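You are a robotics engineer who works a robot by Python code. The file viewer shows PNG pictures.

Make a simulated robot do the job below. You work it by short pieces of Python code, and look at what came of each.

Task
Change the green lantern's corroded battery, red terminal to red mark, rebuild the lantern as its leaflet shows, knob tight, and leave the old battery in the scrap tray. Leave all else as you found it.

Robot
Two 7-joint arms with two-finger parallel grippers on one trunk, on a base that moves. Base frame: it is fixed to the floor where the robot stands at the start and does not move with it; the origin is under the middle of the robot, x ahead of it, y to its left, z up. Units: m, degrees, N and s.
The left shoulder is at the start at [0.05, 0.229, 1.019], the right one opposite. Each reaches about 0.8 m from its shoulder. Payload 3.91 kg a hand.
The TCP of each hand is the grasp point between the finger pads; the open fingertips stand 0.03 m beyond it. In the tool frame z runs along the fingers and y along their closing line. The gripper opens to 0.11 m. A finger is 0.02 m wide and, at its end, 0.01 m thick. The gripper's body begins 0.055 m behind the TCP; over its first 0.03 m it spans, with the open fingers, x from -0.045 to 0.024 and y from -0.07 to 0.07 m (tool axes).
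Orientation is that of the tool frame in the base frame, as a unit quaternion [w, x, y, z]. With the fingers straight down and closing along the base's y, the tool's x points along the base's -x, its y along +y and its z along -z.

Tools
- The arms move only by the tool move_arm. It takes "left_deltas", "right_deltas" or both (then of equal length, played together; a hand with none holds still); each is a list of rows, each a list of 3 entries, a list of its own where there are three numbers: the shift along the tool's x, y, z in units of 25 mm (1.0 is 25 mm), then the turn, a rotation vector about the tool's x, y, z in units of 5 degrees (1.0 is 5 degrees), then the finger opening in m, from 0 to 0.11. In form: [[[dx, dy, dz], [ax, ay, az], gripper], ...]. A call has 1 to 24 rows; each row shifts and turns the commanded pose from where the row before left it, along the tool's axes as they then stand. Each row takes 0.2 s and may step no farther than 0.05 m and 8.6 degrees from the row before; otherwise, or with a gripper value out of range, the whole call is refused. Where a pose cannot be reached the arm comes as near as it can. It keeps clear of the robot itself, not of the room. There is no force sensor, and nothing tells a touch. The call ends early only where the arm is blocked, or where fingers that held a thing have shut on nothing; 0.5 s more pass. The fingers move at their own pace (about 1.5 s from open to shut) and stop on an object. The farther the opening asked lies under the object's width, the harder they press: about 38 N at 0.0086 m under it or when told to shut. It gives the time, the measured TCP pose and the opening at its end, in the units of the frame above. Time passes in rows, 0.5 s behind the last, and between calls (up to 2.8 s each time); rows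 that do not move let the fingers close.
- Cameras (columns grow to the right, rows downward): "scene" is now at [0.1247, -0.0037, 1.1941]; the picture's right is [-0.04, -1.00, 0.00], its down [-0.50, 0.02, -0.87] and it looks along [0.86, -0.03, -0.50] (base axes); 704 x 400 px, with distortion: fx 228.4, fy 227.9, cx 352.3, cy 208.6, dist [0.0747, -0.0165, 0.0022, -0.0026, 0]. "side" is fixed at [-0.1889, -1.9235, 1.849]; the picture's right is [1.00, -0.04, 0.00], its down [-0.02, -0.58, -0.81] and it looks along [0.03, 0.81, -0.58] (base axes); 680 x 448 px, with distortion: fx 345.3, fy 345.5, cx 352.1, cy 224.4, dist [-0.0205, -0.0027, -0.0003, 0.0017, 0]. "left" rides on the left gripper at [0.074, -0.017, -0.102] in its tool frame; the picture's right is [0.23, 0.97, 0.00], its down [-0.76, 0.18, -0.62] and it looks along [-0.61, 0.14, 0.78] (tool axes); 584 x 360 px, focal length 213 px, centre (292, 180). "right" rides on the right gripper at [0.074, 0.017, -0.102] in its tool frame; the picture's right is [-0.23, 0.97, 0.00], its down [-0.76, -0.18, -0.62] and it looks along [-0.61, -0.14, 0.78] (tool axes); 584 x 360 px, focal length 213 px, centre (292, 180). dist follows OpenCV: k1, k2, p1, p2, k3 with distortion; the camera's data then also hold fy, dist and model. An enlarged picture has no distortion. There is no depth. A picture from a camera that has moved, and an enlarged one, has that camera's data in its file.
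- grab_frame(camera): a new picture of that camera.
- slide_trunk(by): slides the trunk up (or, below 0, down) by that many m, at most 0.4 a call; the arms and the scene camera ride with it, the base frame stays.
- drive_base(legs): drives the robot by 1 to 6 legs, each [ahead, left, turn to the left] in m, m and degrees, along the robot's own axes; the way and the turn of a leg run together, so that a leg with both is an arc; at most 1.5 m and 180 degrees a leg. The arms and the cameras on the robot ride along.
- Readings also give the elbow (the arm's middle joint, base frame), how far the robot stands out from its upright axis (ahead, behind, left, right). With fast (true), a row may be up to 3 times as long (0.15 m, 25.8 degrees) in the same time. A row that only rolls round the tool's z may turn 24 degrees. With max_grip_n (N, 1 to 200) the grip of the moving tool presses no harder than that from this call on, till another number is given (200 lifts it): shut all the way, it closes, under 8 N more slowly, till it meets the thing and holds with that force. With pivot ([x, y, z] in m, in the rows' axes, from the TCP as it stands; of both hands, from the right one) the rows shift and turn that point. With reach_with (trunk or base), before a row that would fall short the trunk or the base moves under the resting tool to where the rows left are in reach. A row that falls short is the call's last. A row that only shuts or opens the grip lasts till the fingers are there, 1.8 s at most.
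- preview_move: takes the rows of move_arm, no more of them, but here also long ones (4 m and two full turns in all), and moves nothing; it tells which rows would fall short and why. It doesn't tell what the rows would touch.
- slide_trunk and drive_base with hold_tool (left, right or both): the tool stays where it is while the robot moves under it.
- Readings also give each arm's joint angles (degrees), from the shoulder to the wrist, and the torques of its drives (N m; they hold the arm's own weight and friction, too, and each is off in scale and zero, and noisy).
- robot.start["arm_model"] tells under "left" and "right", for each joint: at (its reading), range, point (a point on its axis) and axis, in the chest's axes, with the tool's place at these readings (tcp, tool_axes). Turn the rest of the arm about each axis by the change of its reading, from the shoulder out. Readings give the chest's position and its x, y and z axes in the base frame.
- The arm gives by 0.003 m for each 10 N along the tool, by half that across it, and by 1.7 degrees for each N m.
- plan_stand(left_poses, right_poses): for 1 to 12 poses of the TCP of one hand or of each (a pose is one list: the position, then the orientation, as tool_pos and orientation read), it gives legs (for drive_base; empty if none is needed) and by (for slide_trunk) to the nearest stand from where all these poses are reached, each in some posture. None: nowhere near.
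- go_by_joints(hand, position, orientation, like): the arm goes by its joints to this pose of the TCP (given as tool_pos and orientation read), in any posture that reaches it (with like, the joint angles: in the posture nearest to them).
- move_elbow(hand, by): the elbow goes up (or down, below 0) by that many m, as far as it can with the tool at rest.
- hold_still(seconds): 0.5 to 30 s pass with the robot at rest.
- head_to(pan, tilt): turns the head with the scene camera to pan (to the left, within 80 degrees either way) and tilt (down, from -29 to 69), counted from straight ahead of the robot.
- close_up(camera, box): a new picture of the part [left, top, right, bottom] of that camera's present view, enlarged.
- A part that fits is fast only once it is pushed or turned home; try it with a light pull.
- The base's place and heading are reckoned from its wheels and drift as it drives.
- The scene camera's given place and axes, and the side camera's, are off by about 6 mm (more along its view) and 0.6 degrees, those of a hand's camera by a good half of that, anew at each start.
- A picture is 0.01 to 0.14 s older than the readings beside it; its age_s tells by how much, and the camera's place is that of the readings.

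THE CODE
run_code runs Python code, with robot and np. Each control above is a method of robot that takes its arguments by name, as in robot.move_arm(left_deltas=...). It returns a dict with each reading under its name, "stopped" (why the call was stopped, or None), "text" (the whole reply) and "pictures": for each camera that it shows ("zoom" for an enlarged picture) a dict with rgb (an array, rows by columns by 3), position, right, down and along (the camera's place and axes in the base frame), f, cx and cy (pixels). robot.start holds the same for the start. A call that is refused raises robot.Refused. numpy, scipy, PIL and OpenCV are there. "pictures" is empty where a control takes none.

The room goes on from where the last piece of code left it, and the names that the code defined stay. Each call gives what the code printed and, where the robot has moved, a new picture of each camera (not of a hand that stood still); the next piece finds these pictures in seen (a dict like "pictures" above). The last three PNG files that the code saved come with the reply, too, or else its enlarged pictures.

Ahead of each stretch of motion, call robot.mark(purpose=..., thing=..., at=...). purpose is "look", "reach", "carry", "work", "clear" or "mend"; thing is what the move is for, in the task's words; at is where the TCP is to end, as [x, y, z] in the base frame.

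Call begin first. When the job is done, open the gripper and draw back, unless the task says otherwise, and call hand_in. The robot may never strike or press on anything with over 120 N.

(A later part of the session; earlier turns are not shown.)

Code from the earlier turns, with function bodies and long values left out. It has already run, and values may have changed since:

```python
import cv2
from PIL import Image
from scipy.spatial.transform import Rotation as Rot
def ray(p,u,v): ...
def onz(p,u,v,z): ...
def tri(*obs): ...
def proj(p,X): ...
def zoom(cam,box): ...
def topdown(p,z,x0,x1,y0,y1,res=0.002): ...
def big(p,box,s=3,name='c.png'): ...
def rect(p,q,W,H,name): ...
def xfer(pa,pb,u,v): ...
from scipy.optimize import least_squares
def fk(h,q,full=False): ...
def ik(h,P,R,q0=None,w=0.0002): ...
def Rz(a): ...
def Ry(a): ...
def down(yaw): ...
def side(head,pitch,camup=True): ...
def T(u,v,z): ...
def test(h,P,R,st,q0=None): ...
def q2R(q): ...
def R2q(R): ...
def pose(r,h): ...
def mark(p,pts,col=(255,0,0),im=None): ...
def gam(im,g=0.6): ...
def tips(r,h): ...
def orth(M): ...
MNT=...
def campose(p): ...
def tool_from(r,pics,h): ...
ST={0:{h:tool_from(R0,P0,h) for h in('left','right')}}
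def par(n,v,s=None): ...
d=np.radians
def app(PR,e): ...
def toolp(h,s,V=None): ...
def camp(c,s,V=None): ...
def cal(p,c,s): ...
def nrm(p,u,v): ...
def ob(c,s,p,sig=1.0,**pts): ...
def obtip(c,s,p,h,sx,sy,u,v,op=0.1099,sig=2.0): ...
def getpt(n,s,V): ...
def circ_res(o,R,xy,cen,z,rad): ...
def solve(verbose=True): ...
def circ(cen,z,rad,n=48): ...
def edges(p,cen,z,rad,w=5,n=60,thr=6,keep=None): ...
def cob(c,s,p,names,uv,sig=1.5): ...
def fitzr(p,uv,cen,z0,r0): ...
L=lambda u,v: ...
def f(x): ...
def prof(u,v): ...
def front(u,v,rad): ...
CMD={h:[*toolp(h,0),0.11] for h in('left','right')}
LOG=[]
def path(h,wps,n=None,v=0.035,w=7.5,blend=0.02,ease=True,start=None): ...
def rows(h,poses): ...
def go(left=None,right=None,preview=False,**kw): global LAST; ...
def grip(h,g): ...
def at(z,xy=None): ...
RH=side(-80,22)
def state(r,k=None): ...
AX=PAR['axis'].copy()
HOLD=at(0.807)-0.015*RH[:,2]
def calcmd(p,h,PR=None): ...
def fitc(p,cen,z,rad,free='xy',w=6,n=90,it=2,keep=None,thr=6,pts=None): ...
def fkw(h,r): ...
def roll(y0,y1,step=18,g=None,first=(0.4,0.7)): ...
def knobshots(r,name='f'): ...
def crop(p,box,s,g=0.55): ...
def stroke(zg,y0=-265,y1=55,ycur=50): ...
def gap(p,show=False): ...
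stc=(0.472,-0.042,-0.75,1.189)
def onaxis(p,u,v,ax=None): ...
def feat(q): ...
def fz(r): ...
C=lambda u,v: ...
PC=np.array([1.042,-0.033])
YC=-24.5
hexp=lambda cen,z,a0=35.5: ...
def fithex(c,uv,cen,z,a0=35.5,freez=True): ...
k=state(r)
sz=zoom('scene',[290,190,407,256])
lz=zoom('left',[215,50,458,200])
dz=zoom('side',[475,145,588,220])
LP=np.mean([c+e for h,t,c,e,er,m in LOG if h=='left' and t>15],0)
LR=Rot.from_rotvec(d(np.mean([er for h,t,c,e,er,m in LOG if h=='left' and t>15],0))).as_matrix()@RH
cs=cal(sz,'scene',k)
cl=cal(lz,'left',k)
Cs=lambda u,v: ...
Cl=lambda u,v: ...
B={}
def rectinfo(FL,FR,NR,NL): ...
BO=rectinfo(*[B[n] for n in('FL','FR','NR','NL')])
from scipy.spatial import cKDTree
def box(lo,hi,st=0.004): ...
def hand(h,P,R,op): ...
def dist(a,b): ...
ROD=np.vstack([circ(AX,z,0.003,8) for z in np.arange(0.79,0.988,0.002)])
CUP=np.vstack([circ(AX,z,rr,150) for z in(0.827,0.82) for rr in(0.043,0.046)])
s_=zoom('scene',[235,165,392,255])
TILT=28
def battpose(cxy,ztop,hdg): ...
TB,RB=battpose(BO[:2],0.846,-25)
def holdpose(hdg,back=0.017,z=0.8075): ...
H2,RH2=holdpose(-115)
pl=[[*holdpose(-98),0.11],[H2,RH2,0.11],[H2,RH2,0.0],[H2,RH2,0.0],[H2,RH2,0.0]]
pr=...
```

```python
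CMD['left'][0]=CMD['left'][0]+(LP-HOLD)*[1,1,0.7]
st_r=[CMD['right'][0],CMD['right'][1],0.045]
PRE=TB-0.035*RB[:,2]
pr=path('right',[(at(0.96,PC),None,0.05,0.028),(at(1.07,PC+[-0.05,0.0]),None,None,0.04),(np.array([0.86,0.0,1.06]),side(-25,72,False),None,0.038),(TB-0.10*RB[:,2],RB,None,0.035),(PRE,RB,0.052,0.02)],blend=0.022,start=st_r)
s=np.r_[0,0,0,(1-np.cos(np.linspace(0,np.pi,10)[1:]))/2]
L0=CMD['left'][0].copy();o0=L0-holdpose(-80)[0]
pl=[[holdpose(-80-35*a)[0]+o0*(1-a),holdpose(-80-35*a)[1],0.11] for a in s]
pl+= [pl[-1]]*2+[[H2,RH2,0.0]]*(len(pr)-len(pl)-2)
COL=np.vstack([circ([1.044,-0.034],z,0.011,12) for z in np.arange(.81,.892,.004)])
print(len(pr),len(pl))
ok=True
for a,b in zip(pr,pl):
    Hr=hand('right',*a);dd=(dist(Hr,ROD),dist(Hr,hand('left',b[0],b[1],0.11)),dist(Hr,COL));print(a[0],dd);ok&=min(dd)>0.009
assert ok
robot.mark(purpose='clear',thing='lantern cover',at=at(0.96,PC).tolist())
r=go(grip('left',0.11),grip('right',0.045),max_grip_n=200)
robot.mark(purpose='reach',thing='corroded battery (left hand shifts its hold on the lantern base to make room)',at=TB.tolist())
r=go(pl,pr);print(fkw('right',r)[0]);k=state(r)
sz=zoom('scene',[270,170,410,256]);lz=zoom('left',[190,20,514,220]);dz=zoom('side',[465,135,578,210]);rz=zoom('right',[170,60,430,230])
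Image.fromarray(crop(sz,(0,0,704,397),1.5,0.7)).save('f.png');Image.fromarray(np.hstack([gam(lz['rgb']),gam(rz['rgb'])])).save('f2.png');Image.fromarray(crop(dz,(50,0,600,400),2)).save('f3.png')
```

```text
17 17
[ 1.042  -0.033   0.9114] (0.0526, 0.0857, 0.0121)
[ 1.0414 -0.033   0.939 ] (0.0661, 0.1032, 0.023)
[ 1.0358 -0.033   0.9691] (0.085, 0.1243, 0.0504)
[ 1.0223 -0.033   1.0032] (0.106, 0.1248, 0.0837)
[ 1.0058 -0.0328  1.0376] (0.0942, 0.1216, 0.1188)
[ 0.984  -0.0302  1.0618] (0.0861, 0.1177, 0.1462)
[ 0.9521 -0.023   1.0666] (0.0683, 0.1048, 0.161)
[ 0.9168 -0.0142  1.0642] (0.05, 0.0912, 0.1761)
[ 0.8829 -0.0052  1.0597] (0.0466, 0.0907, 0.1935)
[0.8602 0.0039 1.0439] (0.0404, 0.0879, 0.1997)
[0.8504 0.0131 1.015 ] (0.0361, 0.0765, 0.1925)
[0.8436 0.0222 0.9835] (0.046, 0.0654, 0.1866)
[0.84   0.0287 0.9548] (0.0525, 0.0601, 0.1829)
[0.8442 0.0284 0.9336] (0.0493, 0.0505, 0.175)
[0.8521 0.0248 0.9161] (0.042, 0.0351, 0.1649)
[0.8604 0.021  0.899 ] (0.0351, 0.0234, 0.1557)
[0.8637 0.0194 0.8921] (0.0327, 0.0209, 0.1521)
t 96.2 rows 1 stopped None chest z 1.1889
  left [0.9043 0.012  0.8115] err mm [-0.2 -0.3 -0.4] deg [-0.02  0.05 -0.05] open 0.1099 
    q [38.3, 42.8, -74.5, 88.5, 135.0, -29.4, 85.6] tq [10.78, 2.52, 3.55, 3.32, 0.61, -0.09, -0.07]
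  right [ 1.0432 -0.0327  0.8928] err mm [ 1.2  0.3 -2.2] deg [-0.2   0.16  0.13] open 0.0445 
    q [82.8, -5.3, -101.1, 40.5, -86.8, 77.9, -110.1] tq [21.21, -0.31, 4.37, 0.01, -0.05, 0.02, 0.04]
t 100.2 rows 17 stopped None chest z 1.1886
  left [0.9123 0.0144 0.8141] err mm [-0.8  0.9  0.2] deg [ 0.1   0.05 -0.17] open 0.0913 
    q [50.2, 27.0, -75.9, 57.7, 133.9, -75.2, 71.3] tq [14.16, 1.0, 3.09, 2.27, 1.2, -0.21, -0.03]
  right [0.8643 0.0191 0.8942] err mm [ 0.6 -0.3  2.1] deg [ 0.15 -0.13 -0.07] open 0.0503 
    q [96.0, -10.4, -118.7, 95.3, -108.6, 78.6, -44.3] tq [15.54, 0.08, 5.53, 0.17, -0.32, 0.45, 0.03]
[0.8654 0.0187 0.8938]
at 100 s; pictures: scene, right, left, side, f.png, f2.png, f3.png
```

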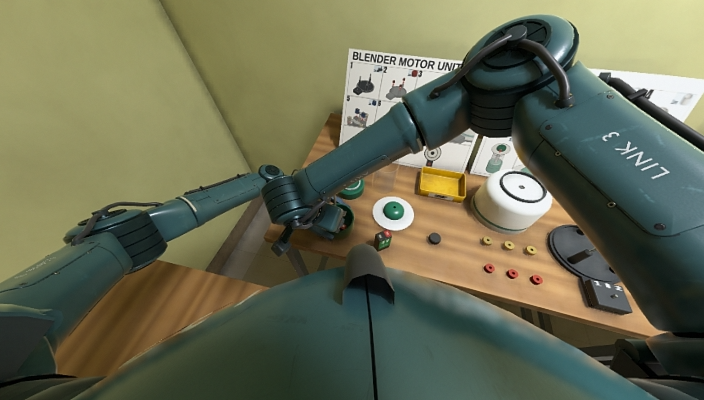

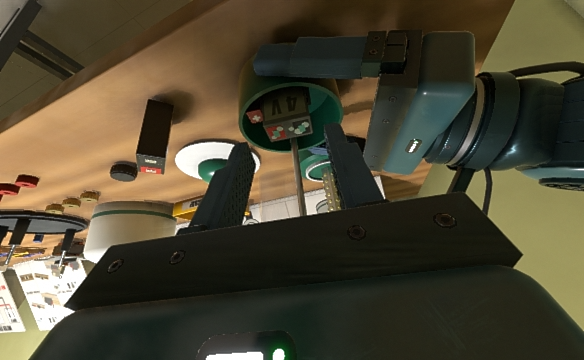

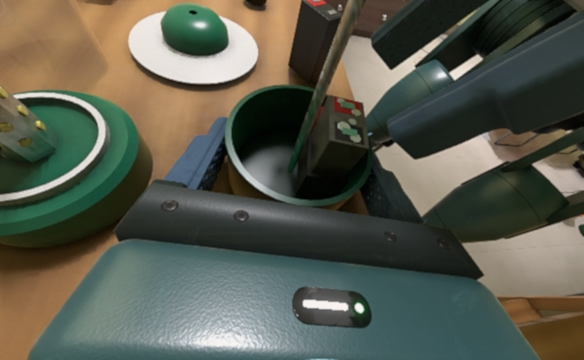

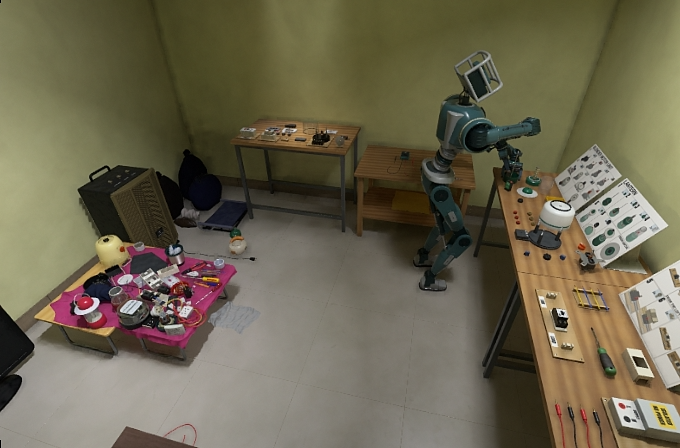

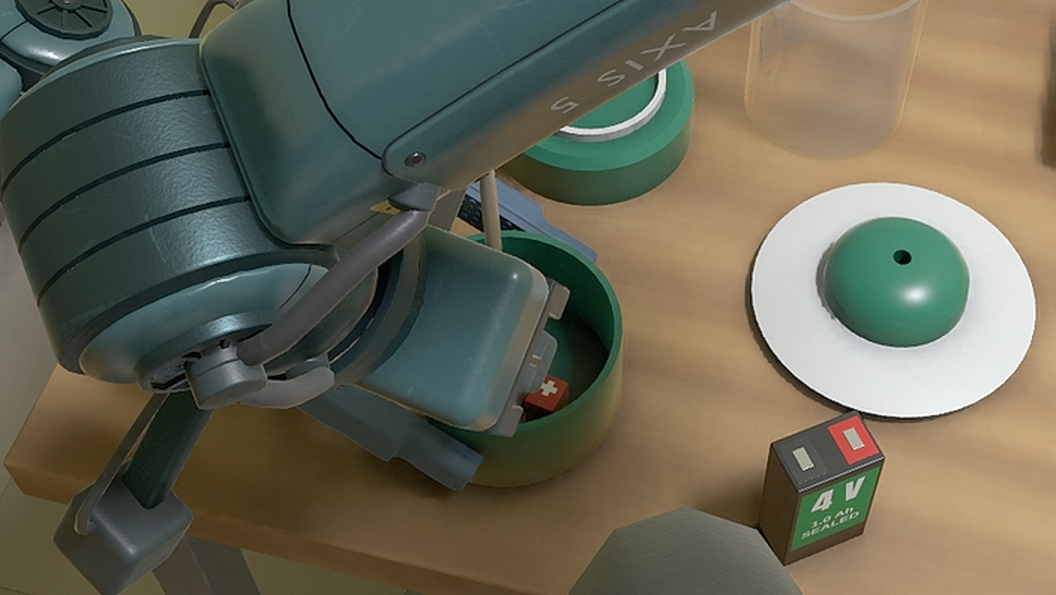

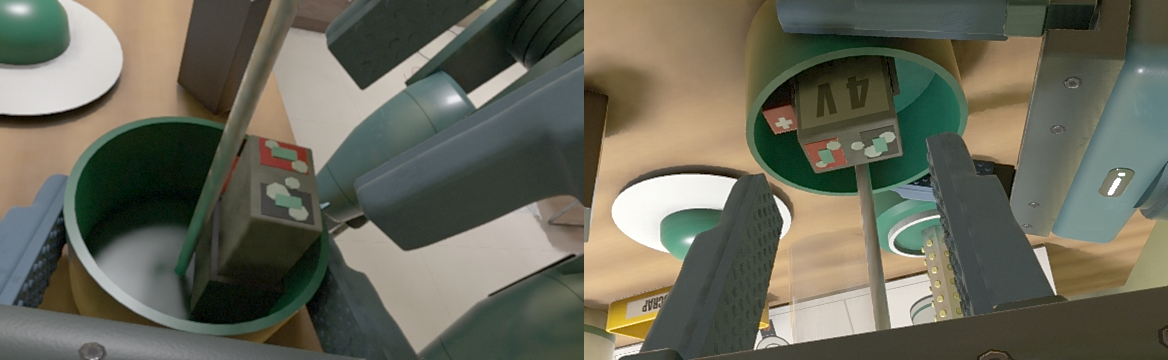

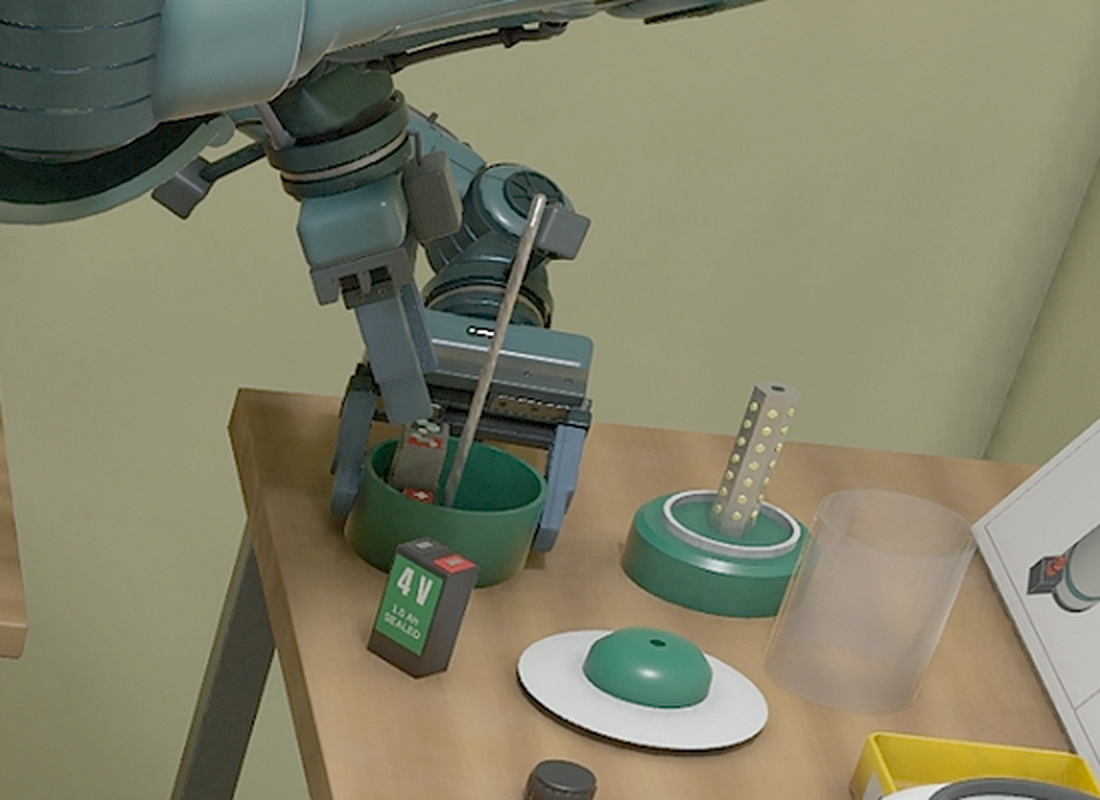

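```python
BH=np.array([0.011,0.0175,0.062])  # half thickness, half length, height
CN={a+b+c:np.array([sx*BH[0],sy*BH[1],-BH[2] if c=='b' else 0]) for a,sx in(('F',1),('N',-1)) for b,sy in(('L',1),('R',-1)) for c in 'tb'}
CN['red']=np.array([0,-0.01,0.0015]);CN['grey']=np.array([0,0.01,0.0015])
ED=[('FLt','FRt'),('FRt','NRt'),('NRt','NLt'),('NLt','FLt'),('FLb','FRb'),('FRb','NRb'),('NRb','NLb'),('NLb','FLb'),('FLt','FLb'),('FRt','FRb'),('NLt','NLb'),('NRt','NRb')]
def drawbox(c,P,R,s=2,g=0.5,im=None,col=(255,0,0)):
    if im is None: im=crop(c,(0,0,c['rgb'].shape[1],c['rgb'].shape[0]),s,g).copy()
    for a,b in ED:
        for t in np.linspace(0,1,9):
            u,v=proj(c,P+R@(CN[a]*t+CN[b]*(1-t)))[0]*s; cv2.circle(im,(int(u),int(v)),1,col,-1)
    return im
LP2,LR2=(H2+np.array(r['left_tool_pos']))/2,orth(RH2+q2R(r['left_orientation']))
lref=zoom('left',[225,85,420,205]);rref=zoom('right',[235,85,332,145])
lc=lambda p:calcmd(p,'left',(LP2,LR2))
Image.fromarray(drawbox(lc(lref),BO,Rz(-25),2.2,0.45)).save('f.png');Image.fromarray(drawbox(calcmd(rref,'right'),BO,Rz(-25))).save('f2.png')
print(fitc(lc(lz),AX,0.827,0.046,'xyz',w=4),fitc(cal(sz,'scene',k),AX,0.827,0.046,'xy',w=2,keep=lambda u,v:u>370))
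```

```text
(array([ 0.9058, -0.0006,  0.8261,  0.046 ]), 74, 0.31) (array([ 0.9057, -0.0001,  0.827 ,  0.046 ]), 26, 0.12)
at 100 s; pictures: f.png, f2.png
```

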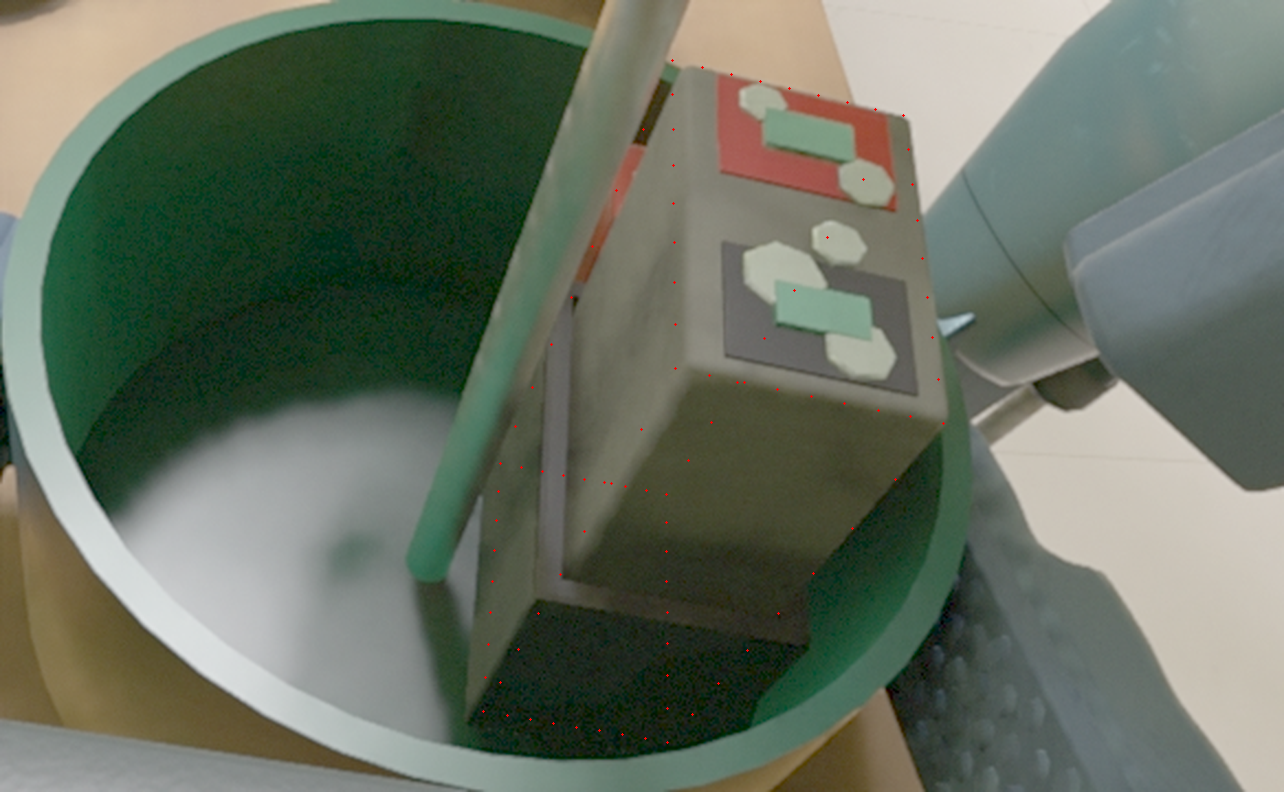

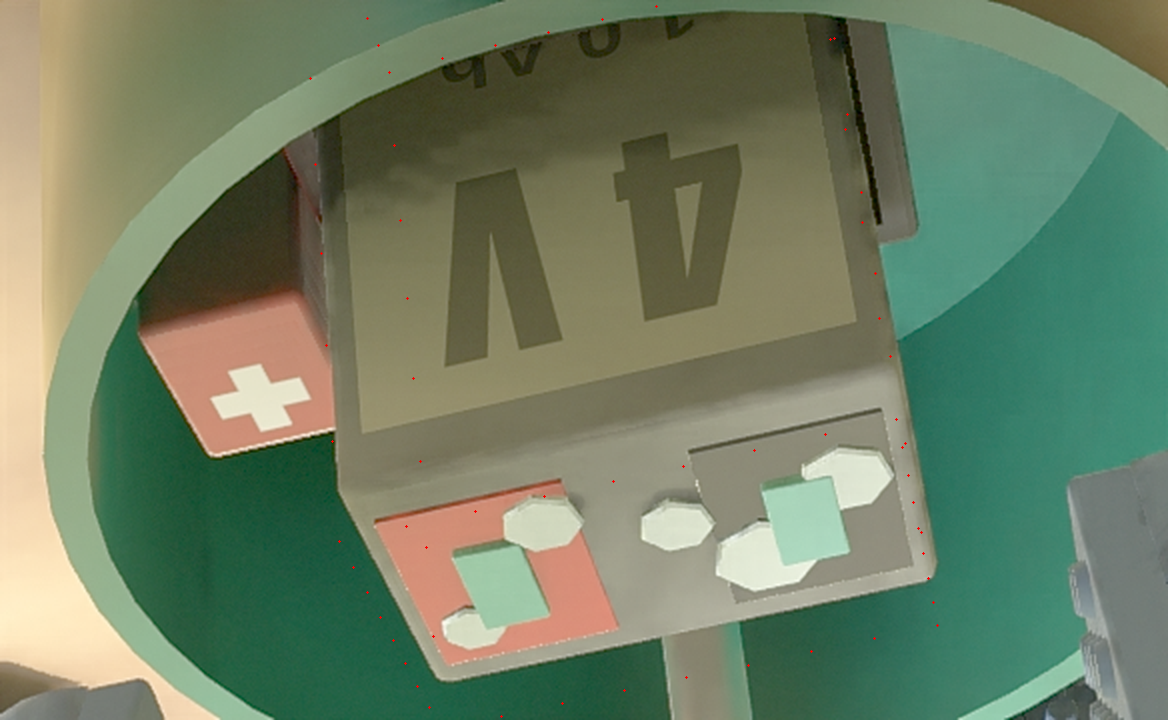

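```python
def pnp(obs,P,R,sp=0.01,sr=3.0):
    def f(x):
        R2=Rot.from_rotvec(x[3:]).as_matrix()@R
        return np.concatenate([(proj(c,P+x[:3]+R2@CN[n])[0]-np.array(uv)/s) for c,s,pts in obs for n,uv in pts.items()]+[x[:3]/sp,x[3:]/d(sr)])
    so=least_squares(f,np.zeros(6),x_scale=1e-3);x=so.x
    print('pnp',P+x[:3],'shift mm',np.round(x[:3]*1000,1),'rot',np.round(np.degrees(x[3:]),2),'res',np.round(so.fun[:-6],1))
    return P+x[:3],Rot.from_rotvec(x[3:]).as_matrix()@R
Pr_,_=pnp([(calcmd(rref,'right'),2,dict(NRt=(337,497),FRt=(440,686),FLt=(941,578),NLt=(897,362),red=(502,589),grey=(806,521)))],BO,Rz(-25),0.002,0.3)
BOl,_=pnp([(lc(lref),2.2,dict(FRt=(680,64),NRt=(911,116),NLt=(949,421),FLt=(689,373),red=(809,131),grey=(823,309)))],BO,Rz(-25),0.002,0.3)
TB2,_=battpose(Pr_[:2],Pr_[2],-25);print(TB2-TB);assert np.linalg.norm(TB2-TB)<0.005
r=go(right=path('right',[(TB2,RB,0.048)],n=4));print(fkw('right',r)[0],fz(r))
r=go(right=grip('right',0.0),max_grip_n=200);print(fkw('right',r)[0],fz(r));r_og=r
old_r=zoom('right',[237,100,334,160]);old_l=zoom('left',[225,85,420,205]);old_d=zoom('side',[465,135,578,210])
assert 0.031<r['right_opening']<0.036
robot.mark(purpose='carry',thing='corroded battery',at=[1.03,-0.305,0.86])
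r=go(right=path('right',[(TB2+[0,0,0.05],None,None,0.009)]));print(fkw('right',r)[0],fz(r));r_ou=r
oldu_r=zoom('right',[190,30,385,180]);oldu_l=zoom('left',[190,10,514,210]);oldu_d=zoom('side',[465,135,578,210])
Image.fromarray(np.vstack([np.hstack([gam(old_r['rgb']),gam(old_l['rgb'])]),np.hstack([gam(oldu_r['rgb']),gam(oldu_l['rgb'])])])).save('f.png')
Image.fromarray(np.hstack([crop(p,(130,80,380,350),2.6) for p in(old_d,oldu_d)])).save('f2.png')
```

```text
pnp [0.8869 0.0093 0.8438] shift mm [-1.8  1.5 -2. ] rot [-0.26  0.22  0.29] res [-0.7 -1.7  0.2  0.3 -0.6 -0.3 -0.   0.8  0.8  0.5  0.4  0.6]
pnp [0.8874 0.0075 0.8452] shift mm [-1.3 -0.3 -0.6] rot [-0.11  0.18  0.25] res [ 0.2 -0.7 -0.4  0.   1.2  0.4 -1.2 -1.8 -0.1  1.7  0.2  0.5]
[-0.0018  0.0015 -0.0022]
t 101.6 rows 4 stopped None chest z 1.1883
  right [0.8769 0.0144 0.8603] err mm [0.  0.4 1.3] deg [ 0.04 -0.11 -0.1 ] open 0.0468 
    q [91.6, -10.4, -121.6, 91.1, -112.2, 76.3, -45.6] tq [16.11, 0.01, 5.13, -0.08, -0.36, 0.4, 0.04]
[0.8786 0.0138 0.8611] -2.0
t 102.4 rows 1 stopped None chest z 1.1883
  right [0.877  0.0142 0.8605] err mm [0.1 0.2 1.5] deg [-0.04 -0.09 -0.24] open 0.0343 
    q [91.6, -10.4, -121.6, 91.1, -112.2, 76.3, -45.5] tq [15.83, -0.07, 5.2, -0.2, -0.35, 0.42, -0.01]
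[0.8786 0.0138 0.8611] -1.2
t 104.1 rows 7 stopped None chest z 1.1883
  right [0.8773 0.0121 0.911 ] err mm [ 0.4 -1.9  2. ] deg [-0.04 -0.09 -0.24] open 0.0343 
    q [97.3, -8.2, -116.7, 95.4, -107.8, 79.7, -47.2] tq [16.17, 0.7, 5.7, -0.05, -0.35, 0.46, -0.06]
[0.8783 0.0134 0.9113] -2.1
at 104 s; pictures: scene, right, side, f.png, f2.png
```

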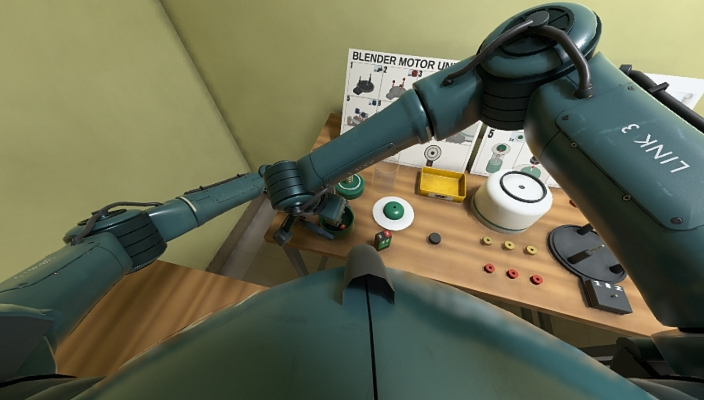

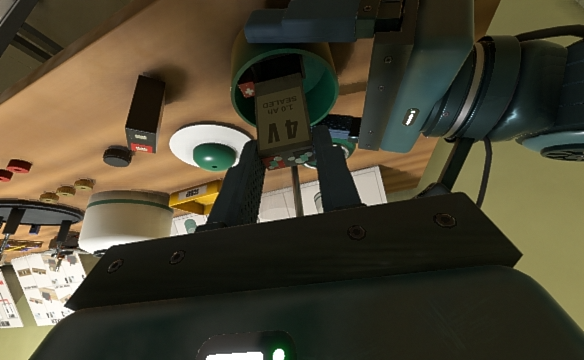

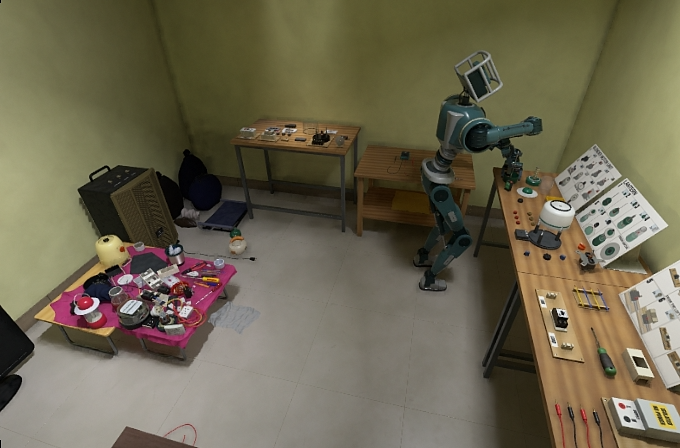

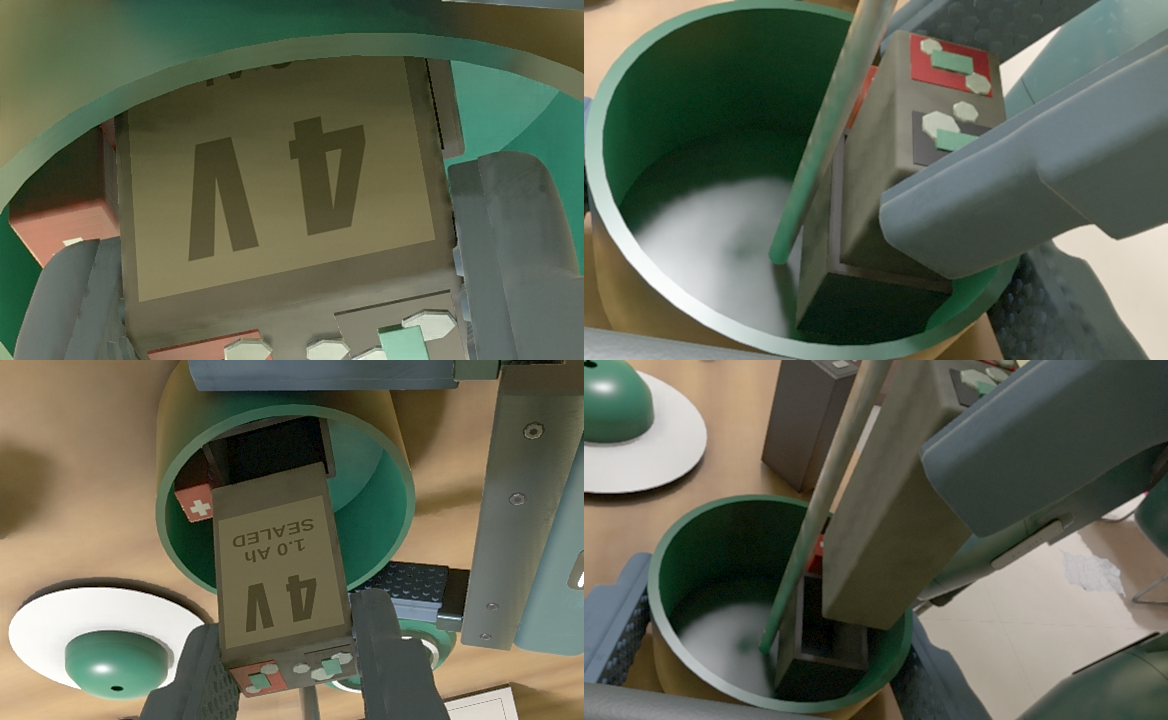

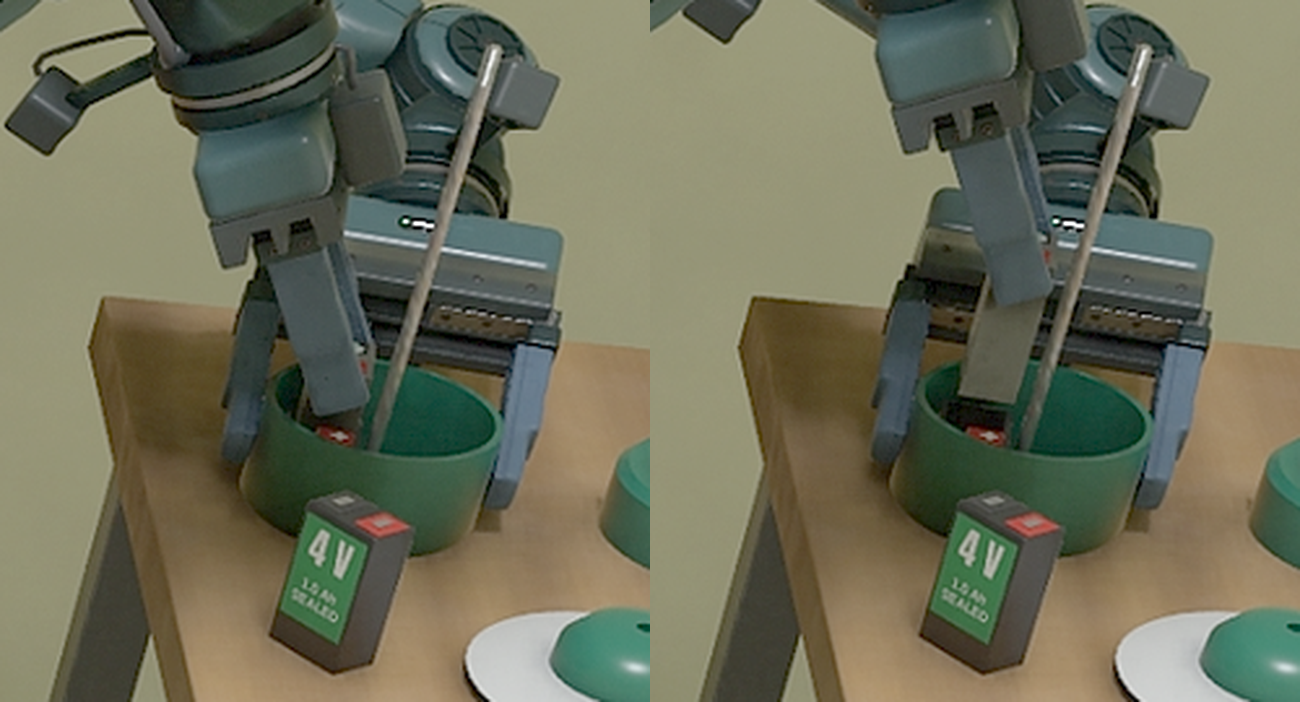

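```python
oldu_r6=zoom('right',[215,55,377,175]);oldu_l6=zoom('left',[225,85,420,205]);C_ou=list(CMD['right'])
TT,RT=battpose([1.04,-0.314],0.8448,-17)
back=np.array([np.cos(d(155)),np.sin(d(155)),0])
ps=path('right',[(TB2+[0,0,0.09]+0.022*back,None,None,0.02),(np.array([0.85,-0.10,0.965]),None,None,0.033),(TT+[-0.01,0.01,0.10],RT,None,0.04),(TT,RT,None,0.018)],blend=0.018)
print([dist(hand('right',p[0],p[1],0.035),ROD) for p in ps]);go(right=ps,preview=True)
assert min(dist(hand('right',p[0],p[1],0.035),ROD) for p in ps)>0.012
r=go(right=ps);print(fkw('right',r)[0],fz(r));k=state(r)
rz=zoom('right',[130,0,454,220]);sz=zoom('scene',[290,170,407,256]);lz=zoom('left',[225,85,420,205]);pk_l,pk_s=lz,sz
Image.fromarray(gam(rz['rgb'])).save('f.png');Image.fromarray(crop(sz,(100,0,620,397),2.2,0.6)).save('f2.png');Image.fromarray(crop(lz,(0,0,584,360),2.2,0.45)).save('f3.png')
```

```text
[0.0201, 0.027, 0.0253, 0.016, 0.0325, 0.0459, 0.0562, 0.0659, 0.084, 0.1114, 0.1421, 0.174, 0.1982, 0.2131, 0.2154, 0.217, 0.2186, 0.2202, 0.2219, 0.2225]
20 rows: every row is in reach
t 108.7 rows 20 stopped None chest z 1.1891
  right [ 1.0296 -0.3111  0.86  ] err mm [ 0.2 -0.3  0. ] deg [-0.04  0.02 -0.44] open 0.0343 
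    q [92.2, 40.6, -123.5, 91.3, -122.4, 51.3, -93.5] tq [17.12, -0.01, 5.48, 0.01, -0.39, -0.07, -0.07]
[ 1.0296 -0.3118  0.8606] 0.2
at 109 s; pictures: scene, right, side, f.png, f2.png, f3.png
```

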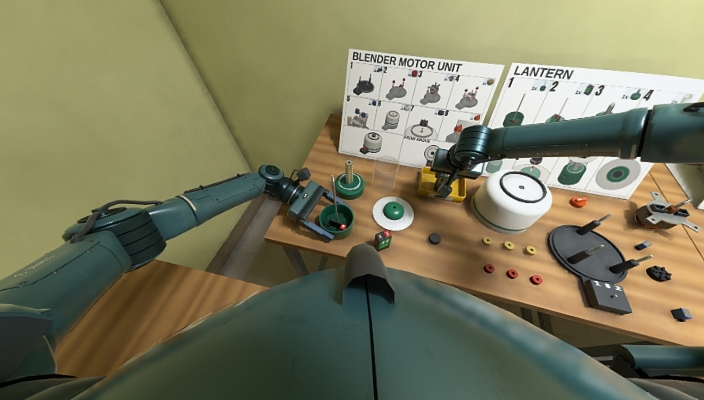

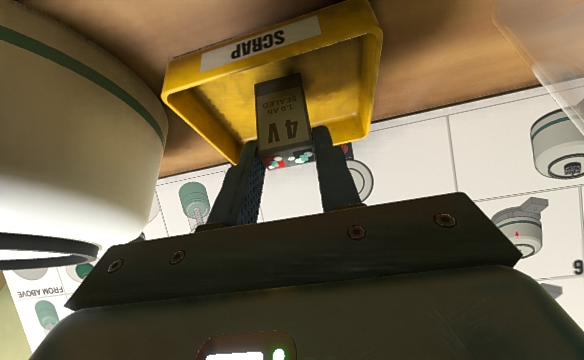

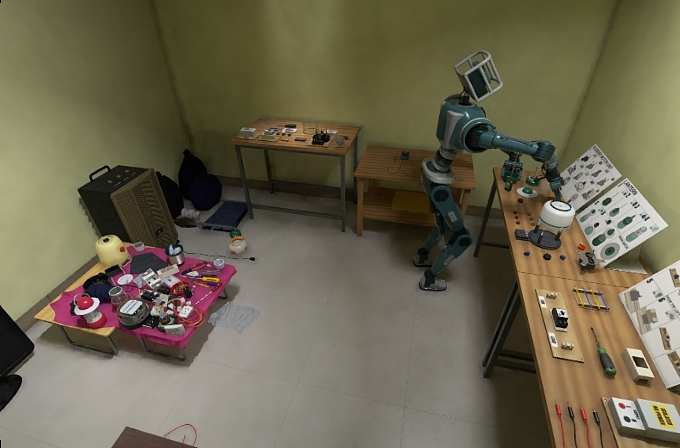

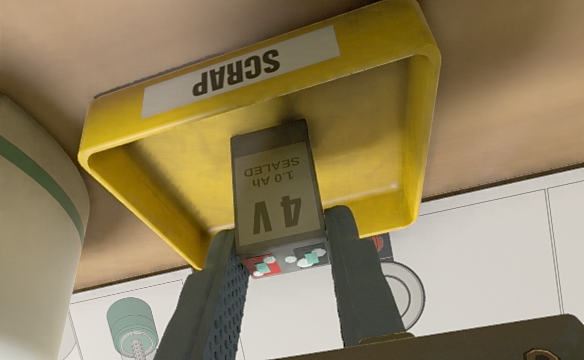

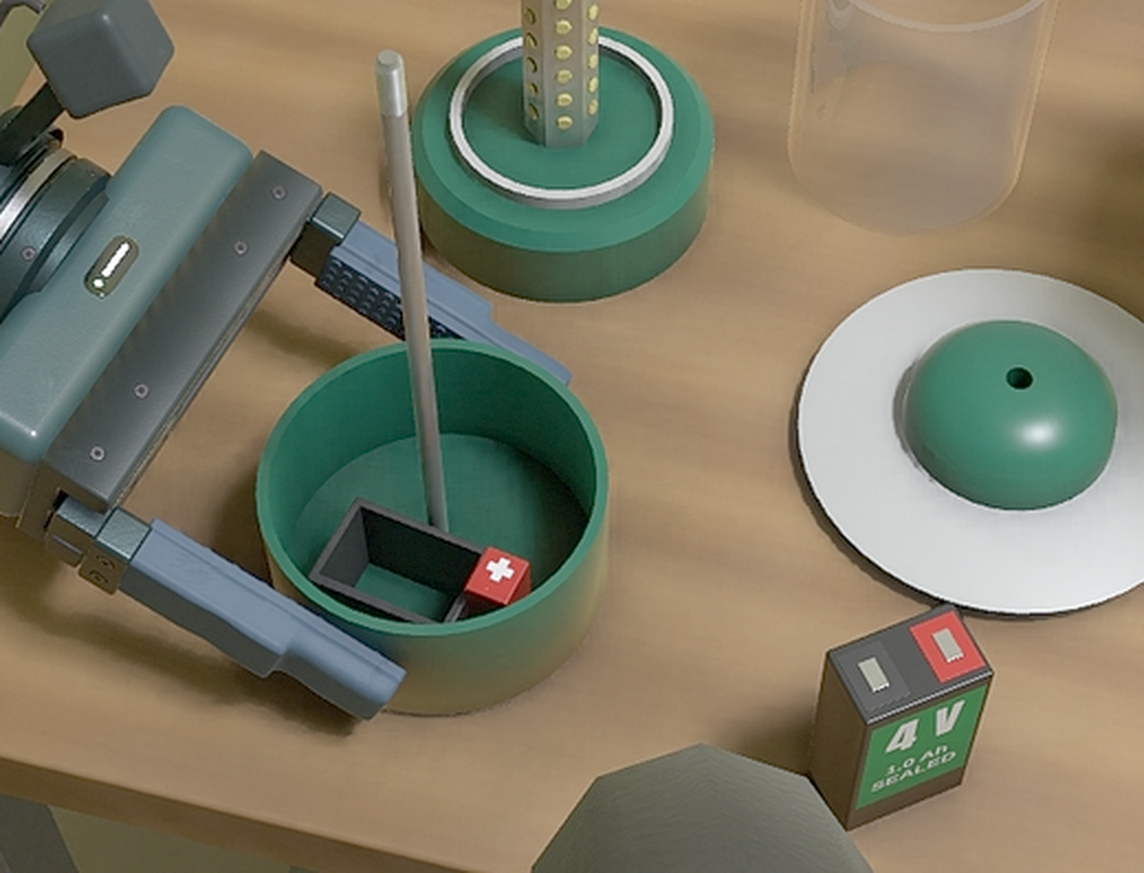

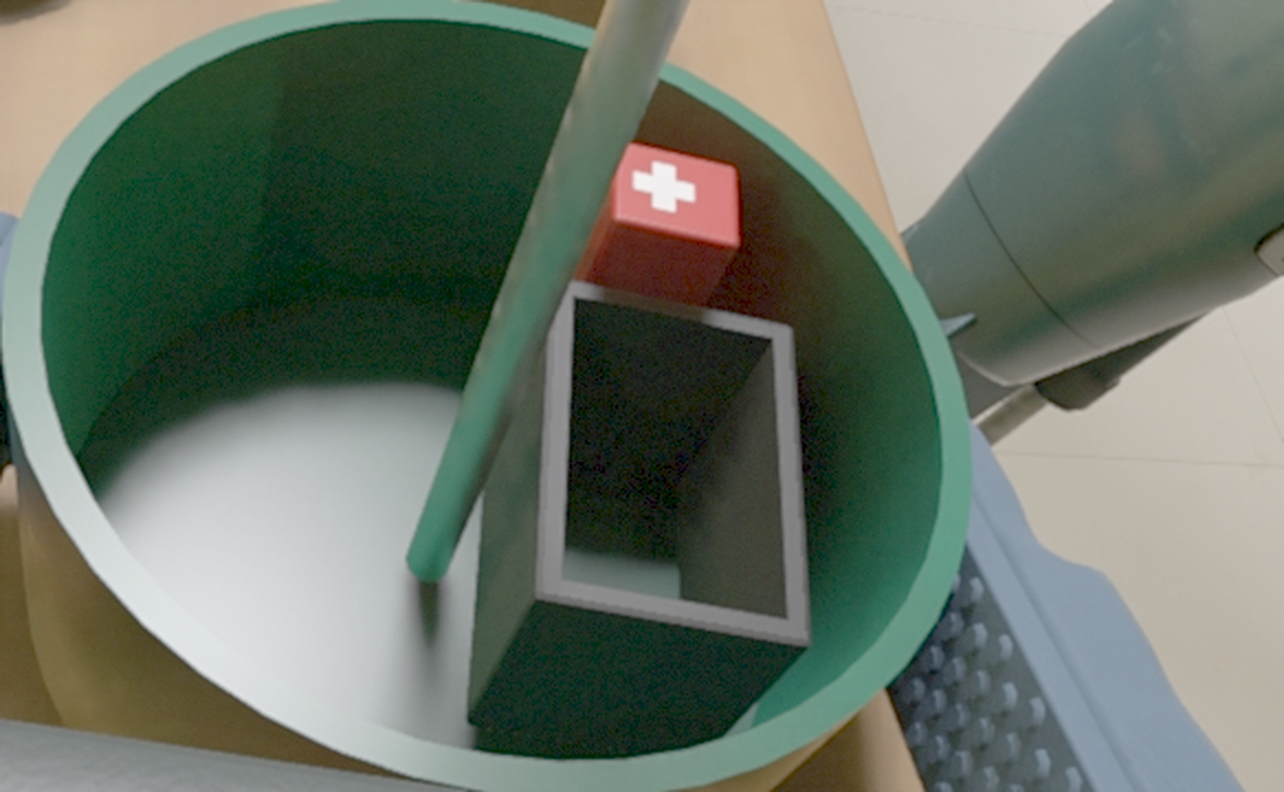

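```python
cs=cal(pk_s,'scene',k);cl=lc(pk_l)
Cs=lambda u,v:(cs,100+u/2.2,v/2.2);Cl=lambda u,v:(cl,u/2.2,v/2.2)
print(tri(Cs(362,506),Cl(563,579)),tri(Cs(319,571),Cl(786,618)),tri(Cs(444,622),Cl(771,340)),tri(Cs(501,570),Cl(664,186)))
ZP=0.811;PKI={n:onz(*Cl(*a),ZP) for n,a in dict(FL=(563,579),FR=(575,297),NR=(771,340),NL=(786,618)).items()}
PKC=rectinfo(*PKI.values())
print('rod top',onaxis(*Cs(388,57)),onz(*Cs(388,57),0.9865))
BN=rectinfo(*[onz(*Cs(*a),0.8425) for a in((827,651),(951,602),(995,674),(868,725))])
r=go(right=[[TT-[0,0,0.003],RT,0.0]]);print(fkw('right',r)[0],fz(r))
robot.mark(purpose='clear',thing='corroded battery',at=(TT-0.05*RT[:,2]).tolist())
r=go(right=grip('right',0.055))
TN,RN=battpose(BN[:2],0.8425,23)
robot.mark(purpose='reach',thing='new battery',at=TN.tolist())
ps=path('right',[(TT-0.06*RT[:,2],None,0.055,0.025),(TN-0.10*RN[:,2]+[0.03,-0.02,0],side(15,90-TILT,False),None,0.036),(TN-0.032*RN[:,2],RN,0.052,0.02)],blend=0.02)
go(right=ps,preview=True)
r=go(right=ps);print(fkw('right',r)[0],fz(r));k=state(r)
rn=zoom('right',[215,50,377,150])
Image.fromarray(drawbox(calcmd(rn,'right'),BN,Rz(23),2.4)).save('f.png')
```

```text
(array([0.9059, 0.0193, 0.8146]), [0.0001, 0.0001]) (array([0.8858, 0.0292, 0.8152]), [0.0002, 0.0002]) (array([ 0.8705, -0.0033,  0.8146]), [0.0001, 0.0001]) (array([ 0.8805, -0.0183,  0.8237]), [0.0002, 0.0002])
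centre [0.8856 0.006  0.811 ] len 0.0367 thick 0.0232 heading -25.1 -25.2
rod top [0.9064 0.     0.9855] [ 0.9054 -0.0001  0.9865]
centre [ 0.8423 -0.1174  0.8425] len 0.034 thick 0.0216 heading 22.8 22.9
t 109.4 rows 1 stopped None chest z 1.1892
  right [ 1.0297 -0.3105  0.8605] err mm [0.3 0.3 3.5] deg [-0.07 -0.2   0.04] open 0.0343 
    q [92.1, 40.5, -123.4, 91.2, -122.6, 51.1, -93.8] tq [15.17, -1.08, 5.11, 0.04, -0.17, -0.25, 0.0]
[ 1.0306 -0.3106  0.8607] 4.0
t 110.2 rows 1 stopped None chest z 1.1891
  right [ 1.0281 -0.3106  0.8567] err mm [-1.3  0.2 -0.3] deg [-0.07 -0.2   0.04] open 0.0549 
    q [91.7, 40.3, -123.5, 91.0, -122.9, 50.9, -93.5] tq [17.51, -0.29, 5.67, -0.1, -0.37, -0.03, 0.0]
14 rows: every row is in reach
t 113.4 rows 14 stopped None chest z 1.1892
  right [ 0.819  -0.1253  0.8876] err mm [0.7 2.3 1.7] deg [-0.07 -0.   -0.3 ] open 0.052 
    q [92.6, 31.7, -124.6, 133.2, -143.6, 64.5, -84.0] tq [13.49, -0.03, 4.68, 1.84, -0.45, -0.01, -0.06]
[ 0.8199 -0.126   0.8877] -0.8
at 113 s; pictures: scene, right, side, f.png
```

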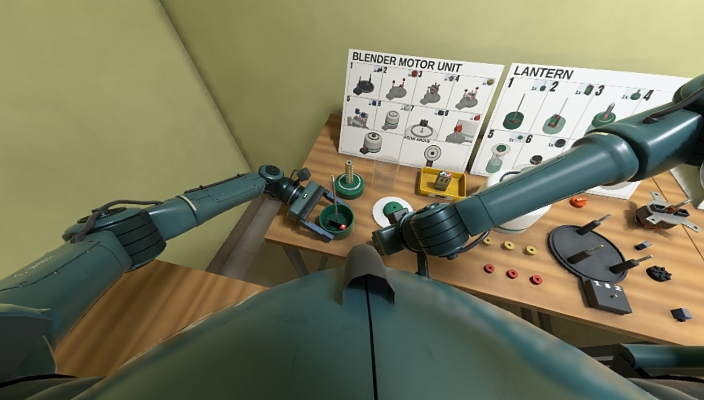

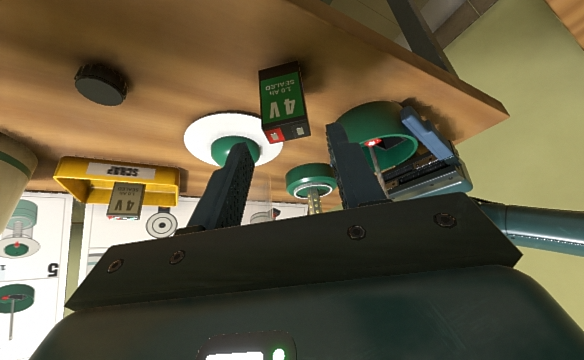

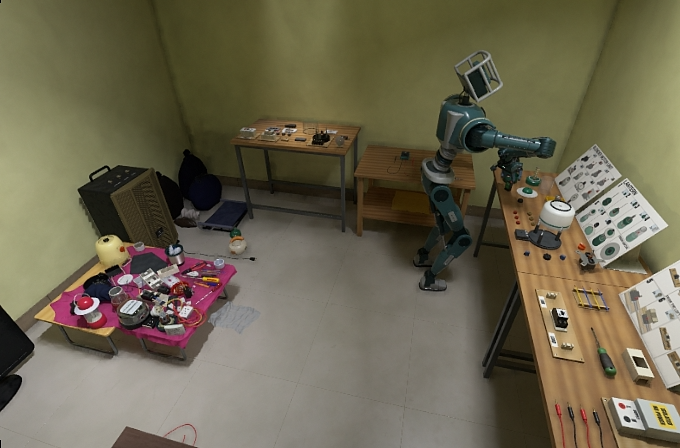

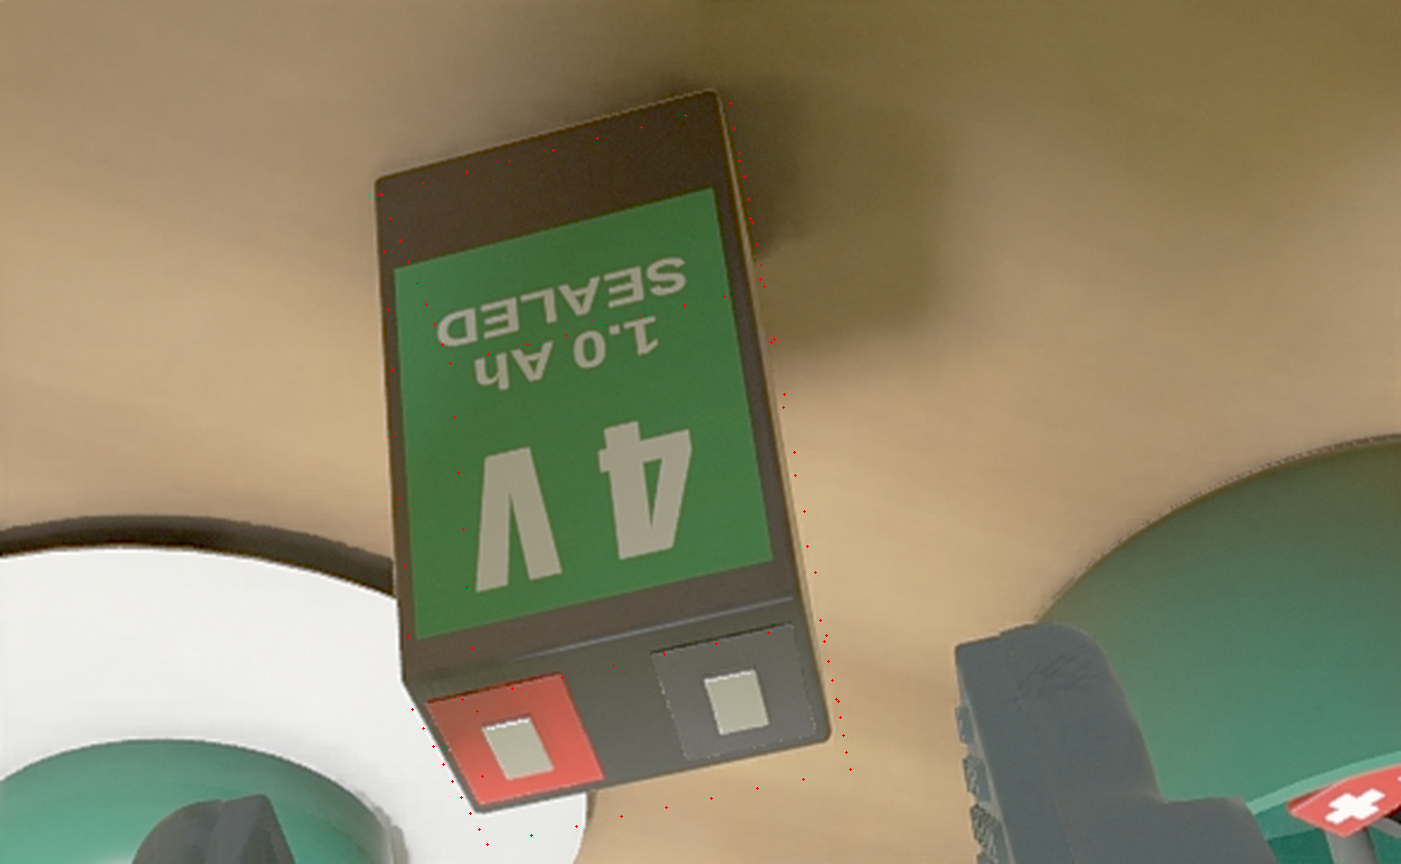

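```python
ZP=0.8147;PKI={n:onz(*Cl(*a),ZP) for n,a in dict(FL=(563,579),FR=(575,297),NR=(771,340),NL=(786,618)).items()}
PKC=rectinfo(*PKI.values())
Pn,Rn=pnp([(calcmd(rn,'right'),2.4,dict(NRb=(373,176),NLb=(721,87),NRt=(401,682),FRt=(476,816),FLt=(834,741),red=(518,750),grey=(736,703)))],BN,Rz(23),0.005,0.5)
hdg=np.degrees(np.arctan2(Rn[1,0],Rn[0,0]));TN2,RN=battpose(Pn[:2],Pn[2],hdg);print(hdg,TN2-TN);assert np.linalg.norm(TN2-TN)<0.005
r=go(right=path('right',[(TN2,RN,0.047)],n=4));print(fkw('right',r)[0],fz(r))
r=go(right=grip('right',0.0));print(fkw('right',r)[0],fz(r))
assert 0.031<r['right_opening']<0.036
robot.mark(purpose='carry',thing='new battery',at=TB2.tolist())
ps=path('right',[(TN2+[0,0,0.075],None,None,0.022),(TB2+[0,0,0.085]+0.025*back+0.03*np.array([np.cos(d(245)),np.sin(d(245)),0]),RB,None,0.03),(TB2+[0,0,0.078]+0.018*back,None,None,0.022),(TB2+[0,0,0.06],None,None,0.016),(TB2+[0,0,0.037],None,None,0.012)],blend=0.014)
dd=[dist(hand('right',p[0],p[1],0.035),ROD) for p in ps];print(dd);assert min(dd)>0.011
r=go(right=ps);print(fkw('right',r)[0],fz(r))
new_r6=zoom('right',[215,55,377,175]);new_l6=zoom('left',[225,85,420,205]);new_l=zoom('left',[190,10,514,210])
Image.fromarray(np.hstack([crop(p,(140,0,420,360),2.6,0.45) for p in(oldu_r6,new_r6)])).save('f.png')
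Image.fromarray(crop(new_l6,(0,0,584,360),2.2,0.45)).save('f2.png');Image.fromarray(crop(new_l,(0,0,584,360),2.2,0.45)).save('f3.png')
```

```text
centre [0.8882 0.0081 0.8147] len 0.0355 thick 0.0224 heading -25.1 -25.2
pnp [ 0.8434 -0.1182  0.8387] shift mm [ 1.1 -0.8 -3.8] rot [0.32 0.07 0.12] res [ 0.6 -0.1 -1.2 -0.3 -0.4 -0.7 -0.1  0.2 -0.3  0.9  1.  -0.3  0.5  0.3]
23.116932773093424 [ 0.0011 -0.0008 -0.0038]
t 114.7 rows 4 stopped None chest z 1.1892
  right [ 0.8314 -0.1212  0.8545] err mm [-1.8  1.4  0.6] deg [-0.1   0.13 -0.44] open 0.0463 
    q [88.1, 29.6, -125.7, 126.8, -147.0, 61.8, -84.4] tq [13.68, 0.01, 4.82, 1.74, -0.41, 0.05, 0.06]
[ 0.8339 -0.1208  0.8546] 0.1
t 115.5 rows 1 stopped None chest z 1.1892
  right [ 0.8314 -0.1212  0.8545] err mm [-1.8  1.4  0.6] deg [-0.12  0.1  -0.31] open 0.0342 
    q [88.1, 29.6, -125.7, 126.9, -147.0, 61.7, -84.4] tq [13.65, -0.21, 4.56, 1.75, -0.35, 0.11, 0.02]
[ 0.8331 -0.1203  0.8547] 0.1
[0.1043, 0.1043, 0.1043, 0.1003, 0.0854, 0.0698, 0.0556, 0.0436, 0.0348, 0.0314, 0.0294, 0.0277, 0.02, 0.0166, 0.0165, 0.0165]
t 119.1 rows 16 stopped None chest z 1.1904
  right [0.8785 0.0127 0.8956] err mm [ 1.6 -1.3 -0.4] deg [0.4  0.07 0.1 ] open 0.0342 
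    q [85.8, -4.6, -109.6, 94.2, -118.6, 87.9, -51.0] tq [16.71, -0.06, 6.12, 0.73, -0.36, 0.46, -0.05]
[0.8782 0.0138 0.893 ] -3.3
at 119 s; pictures: scene, right, side, f.png, f2.png, f3.png
```

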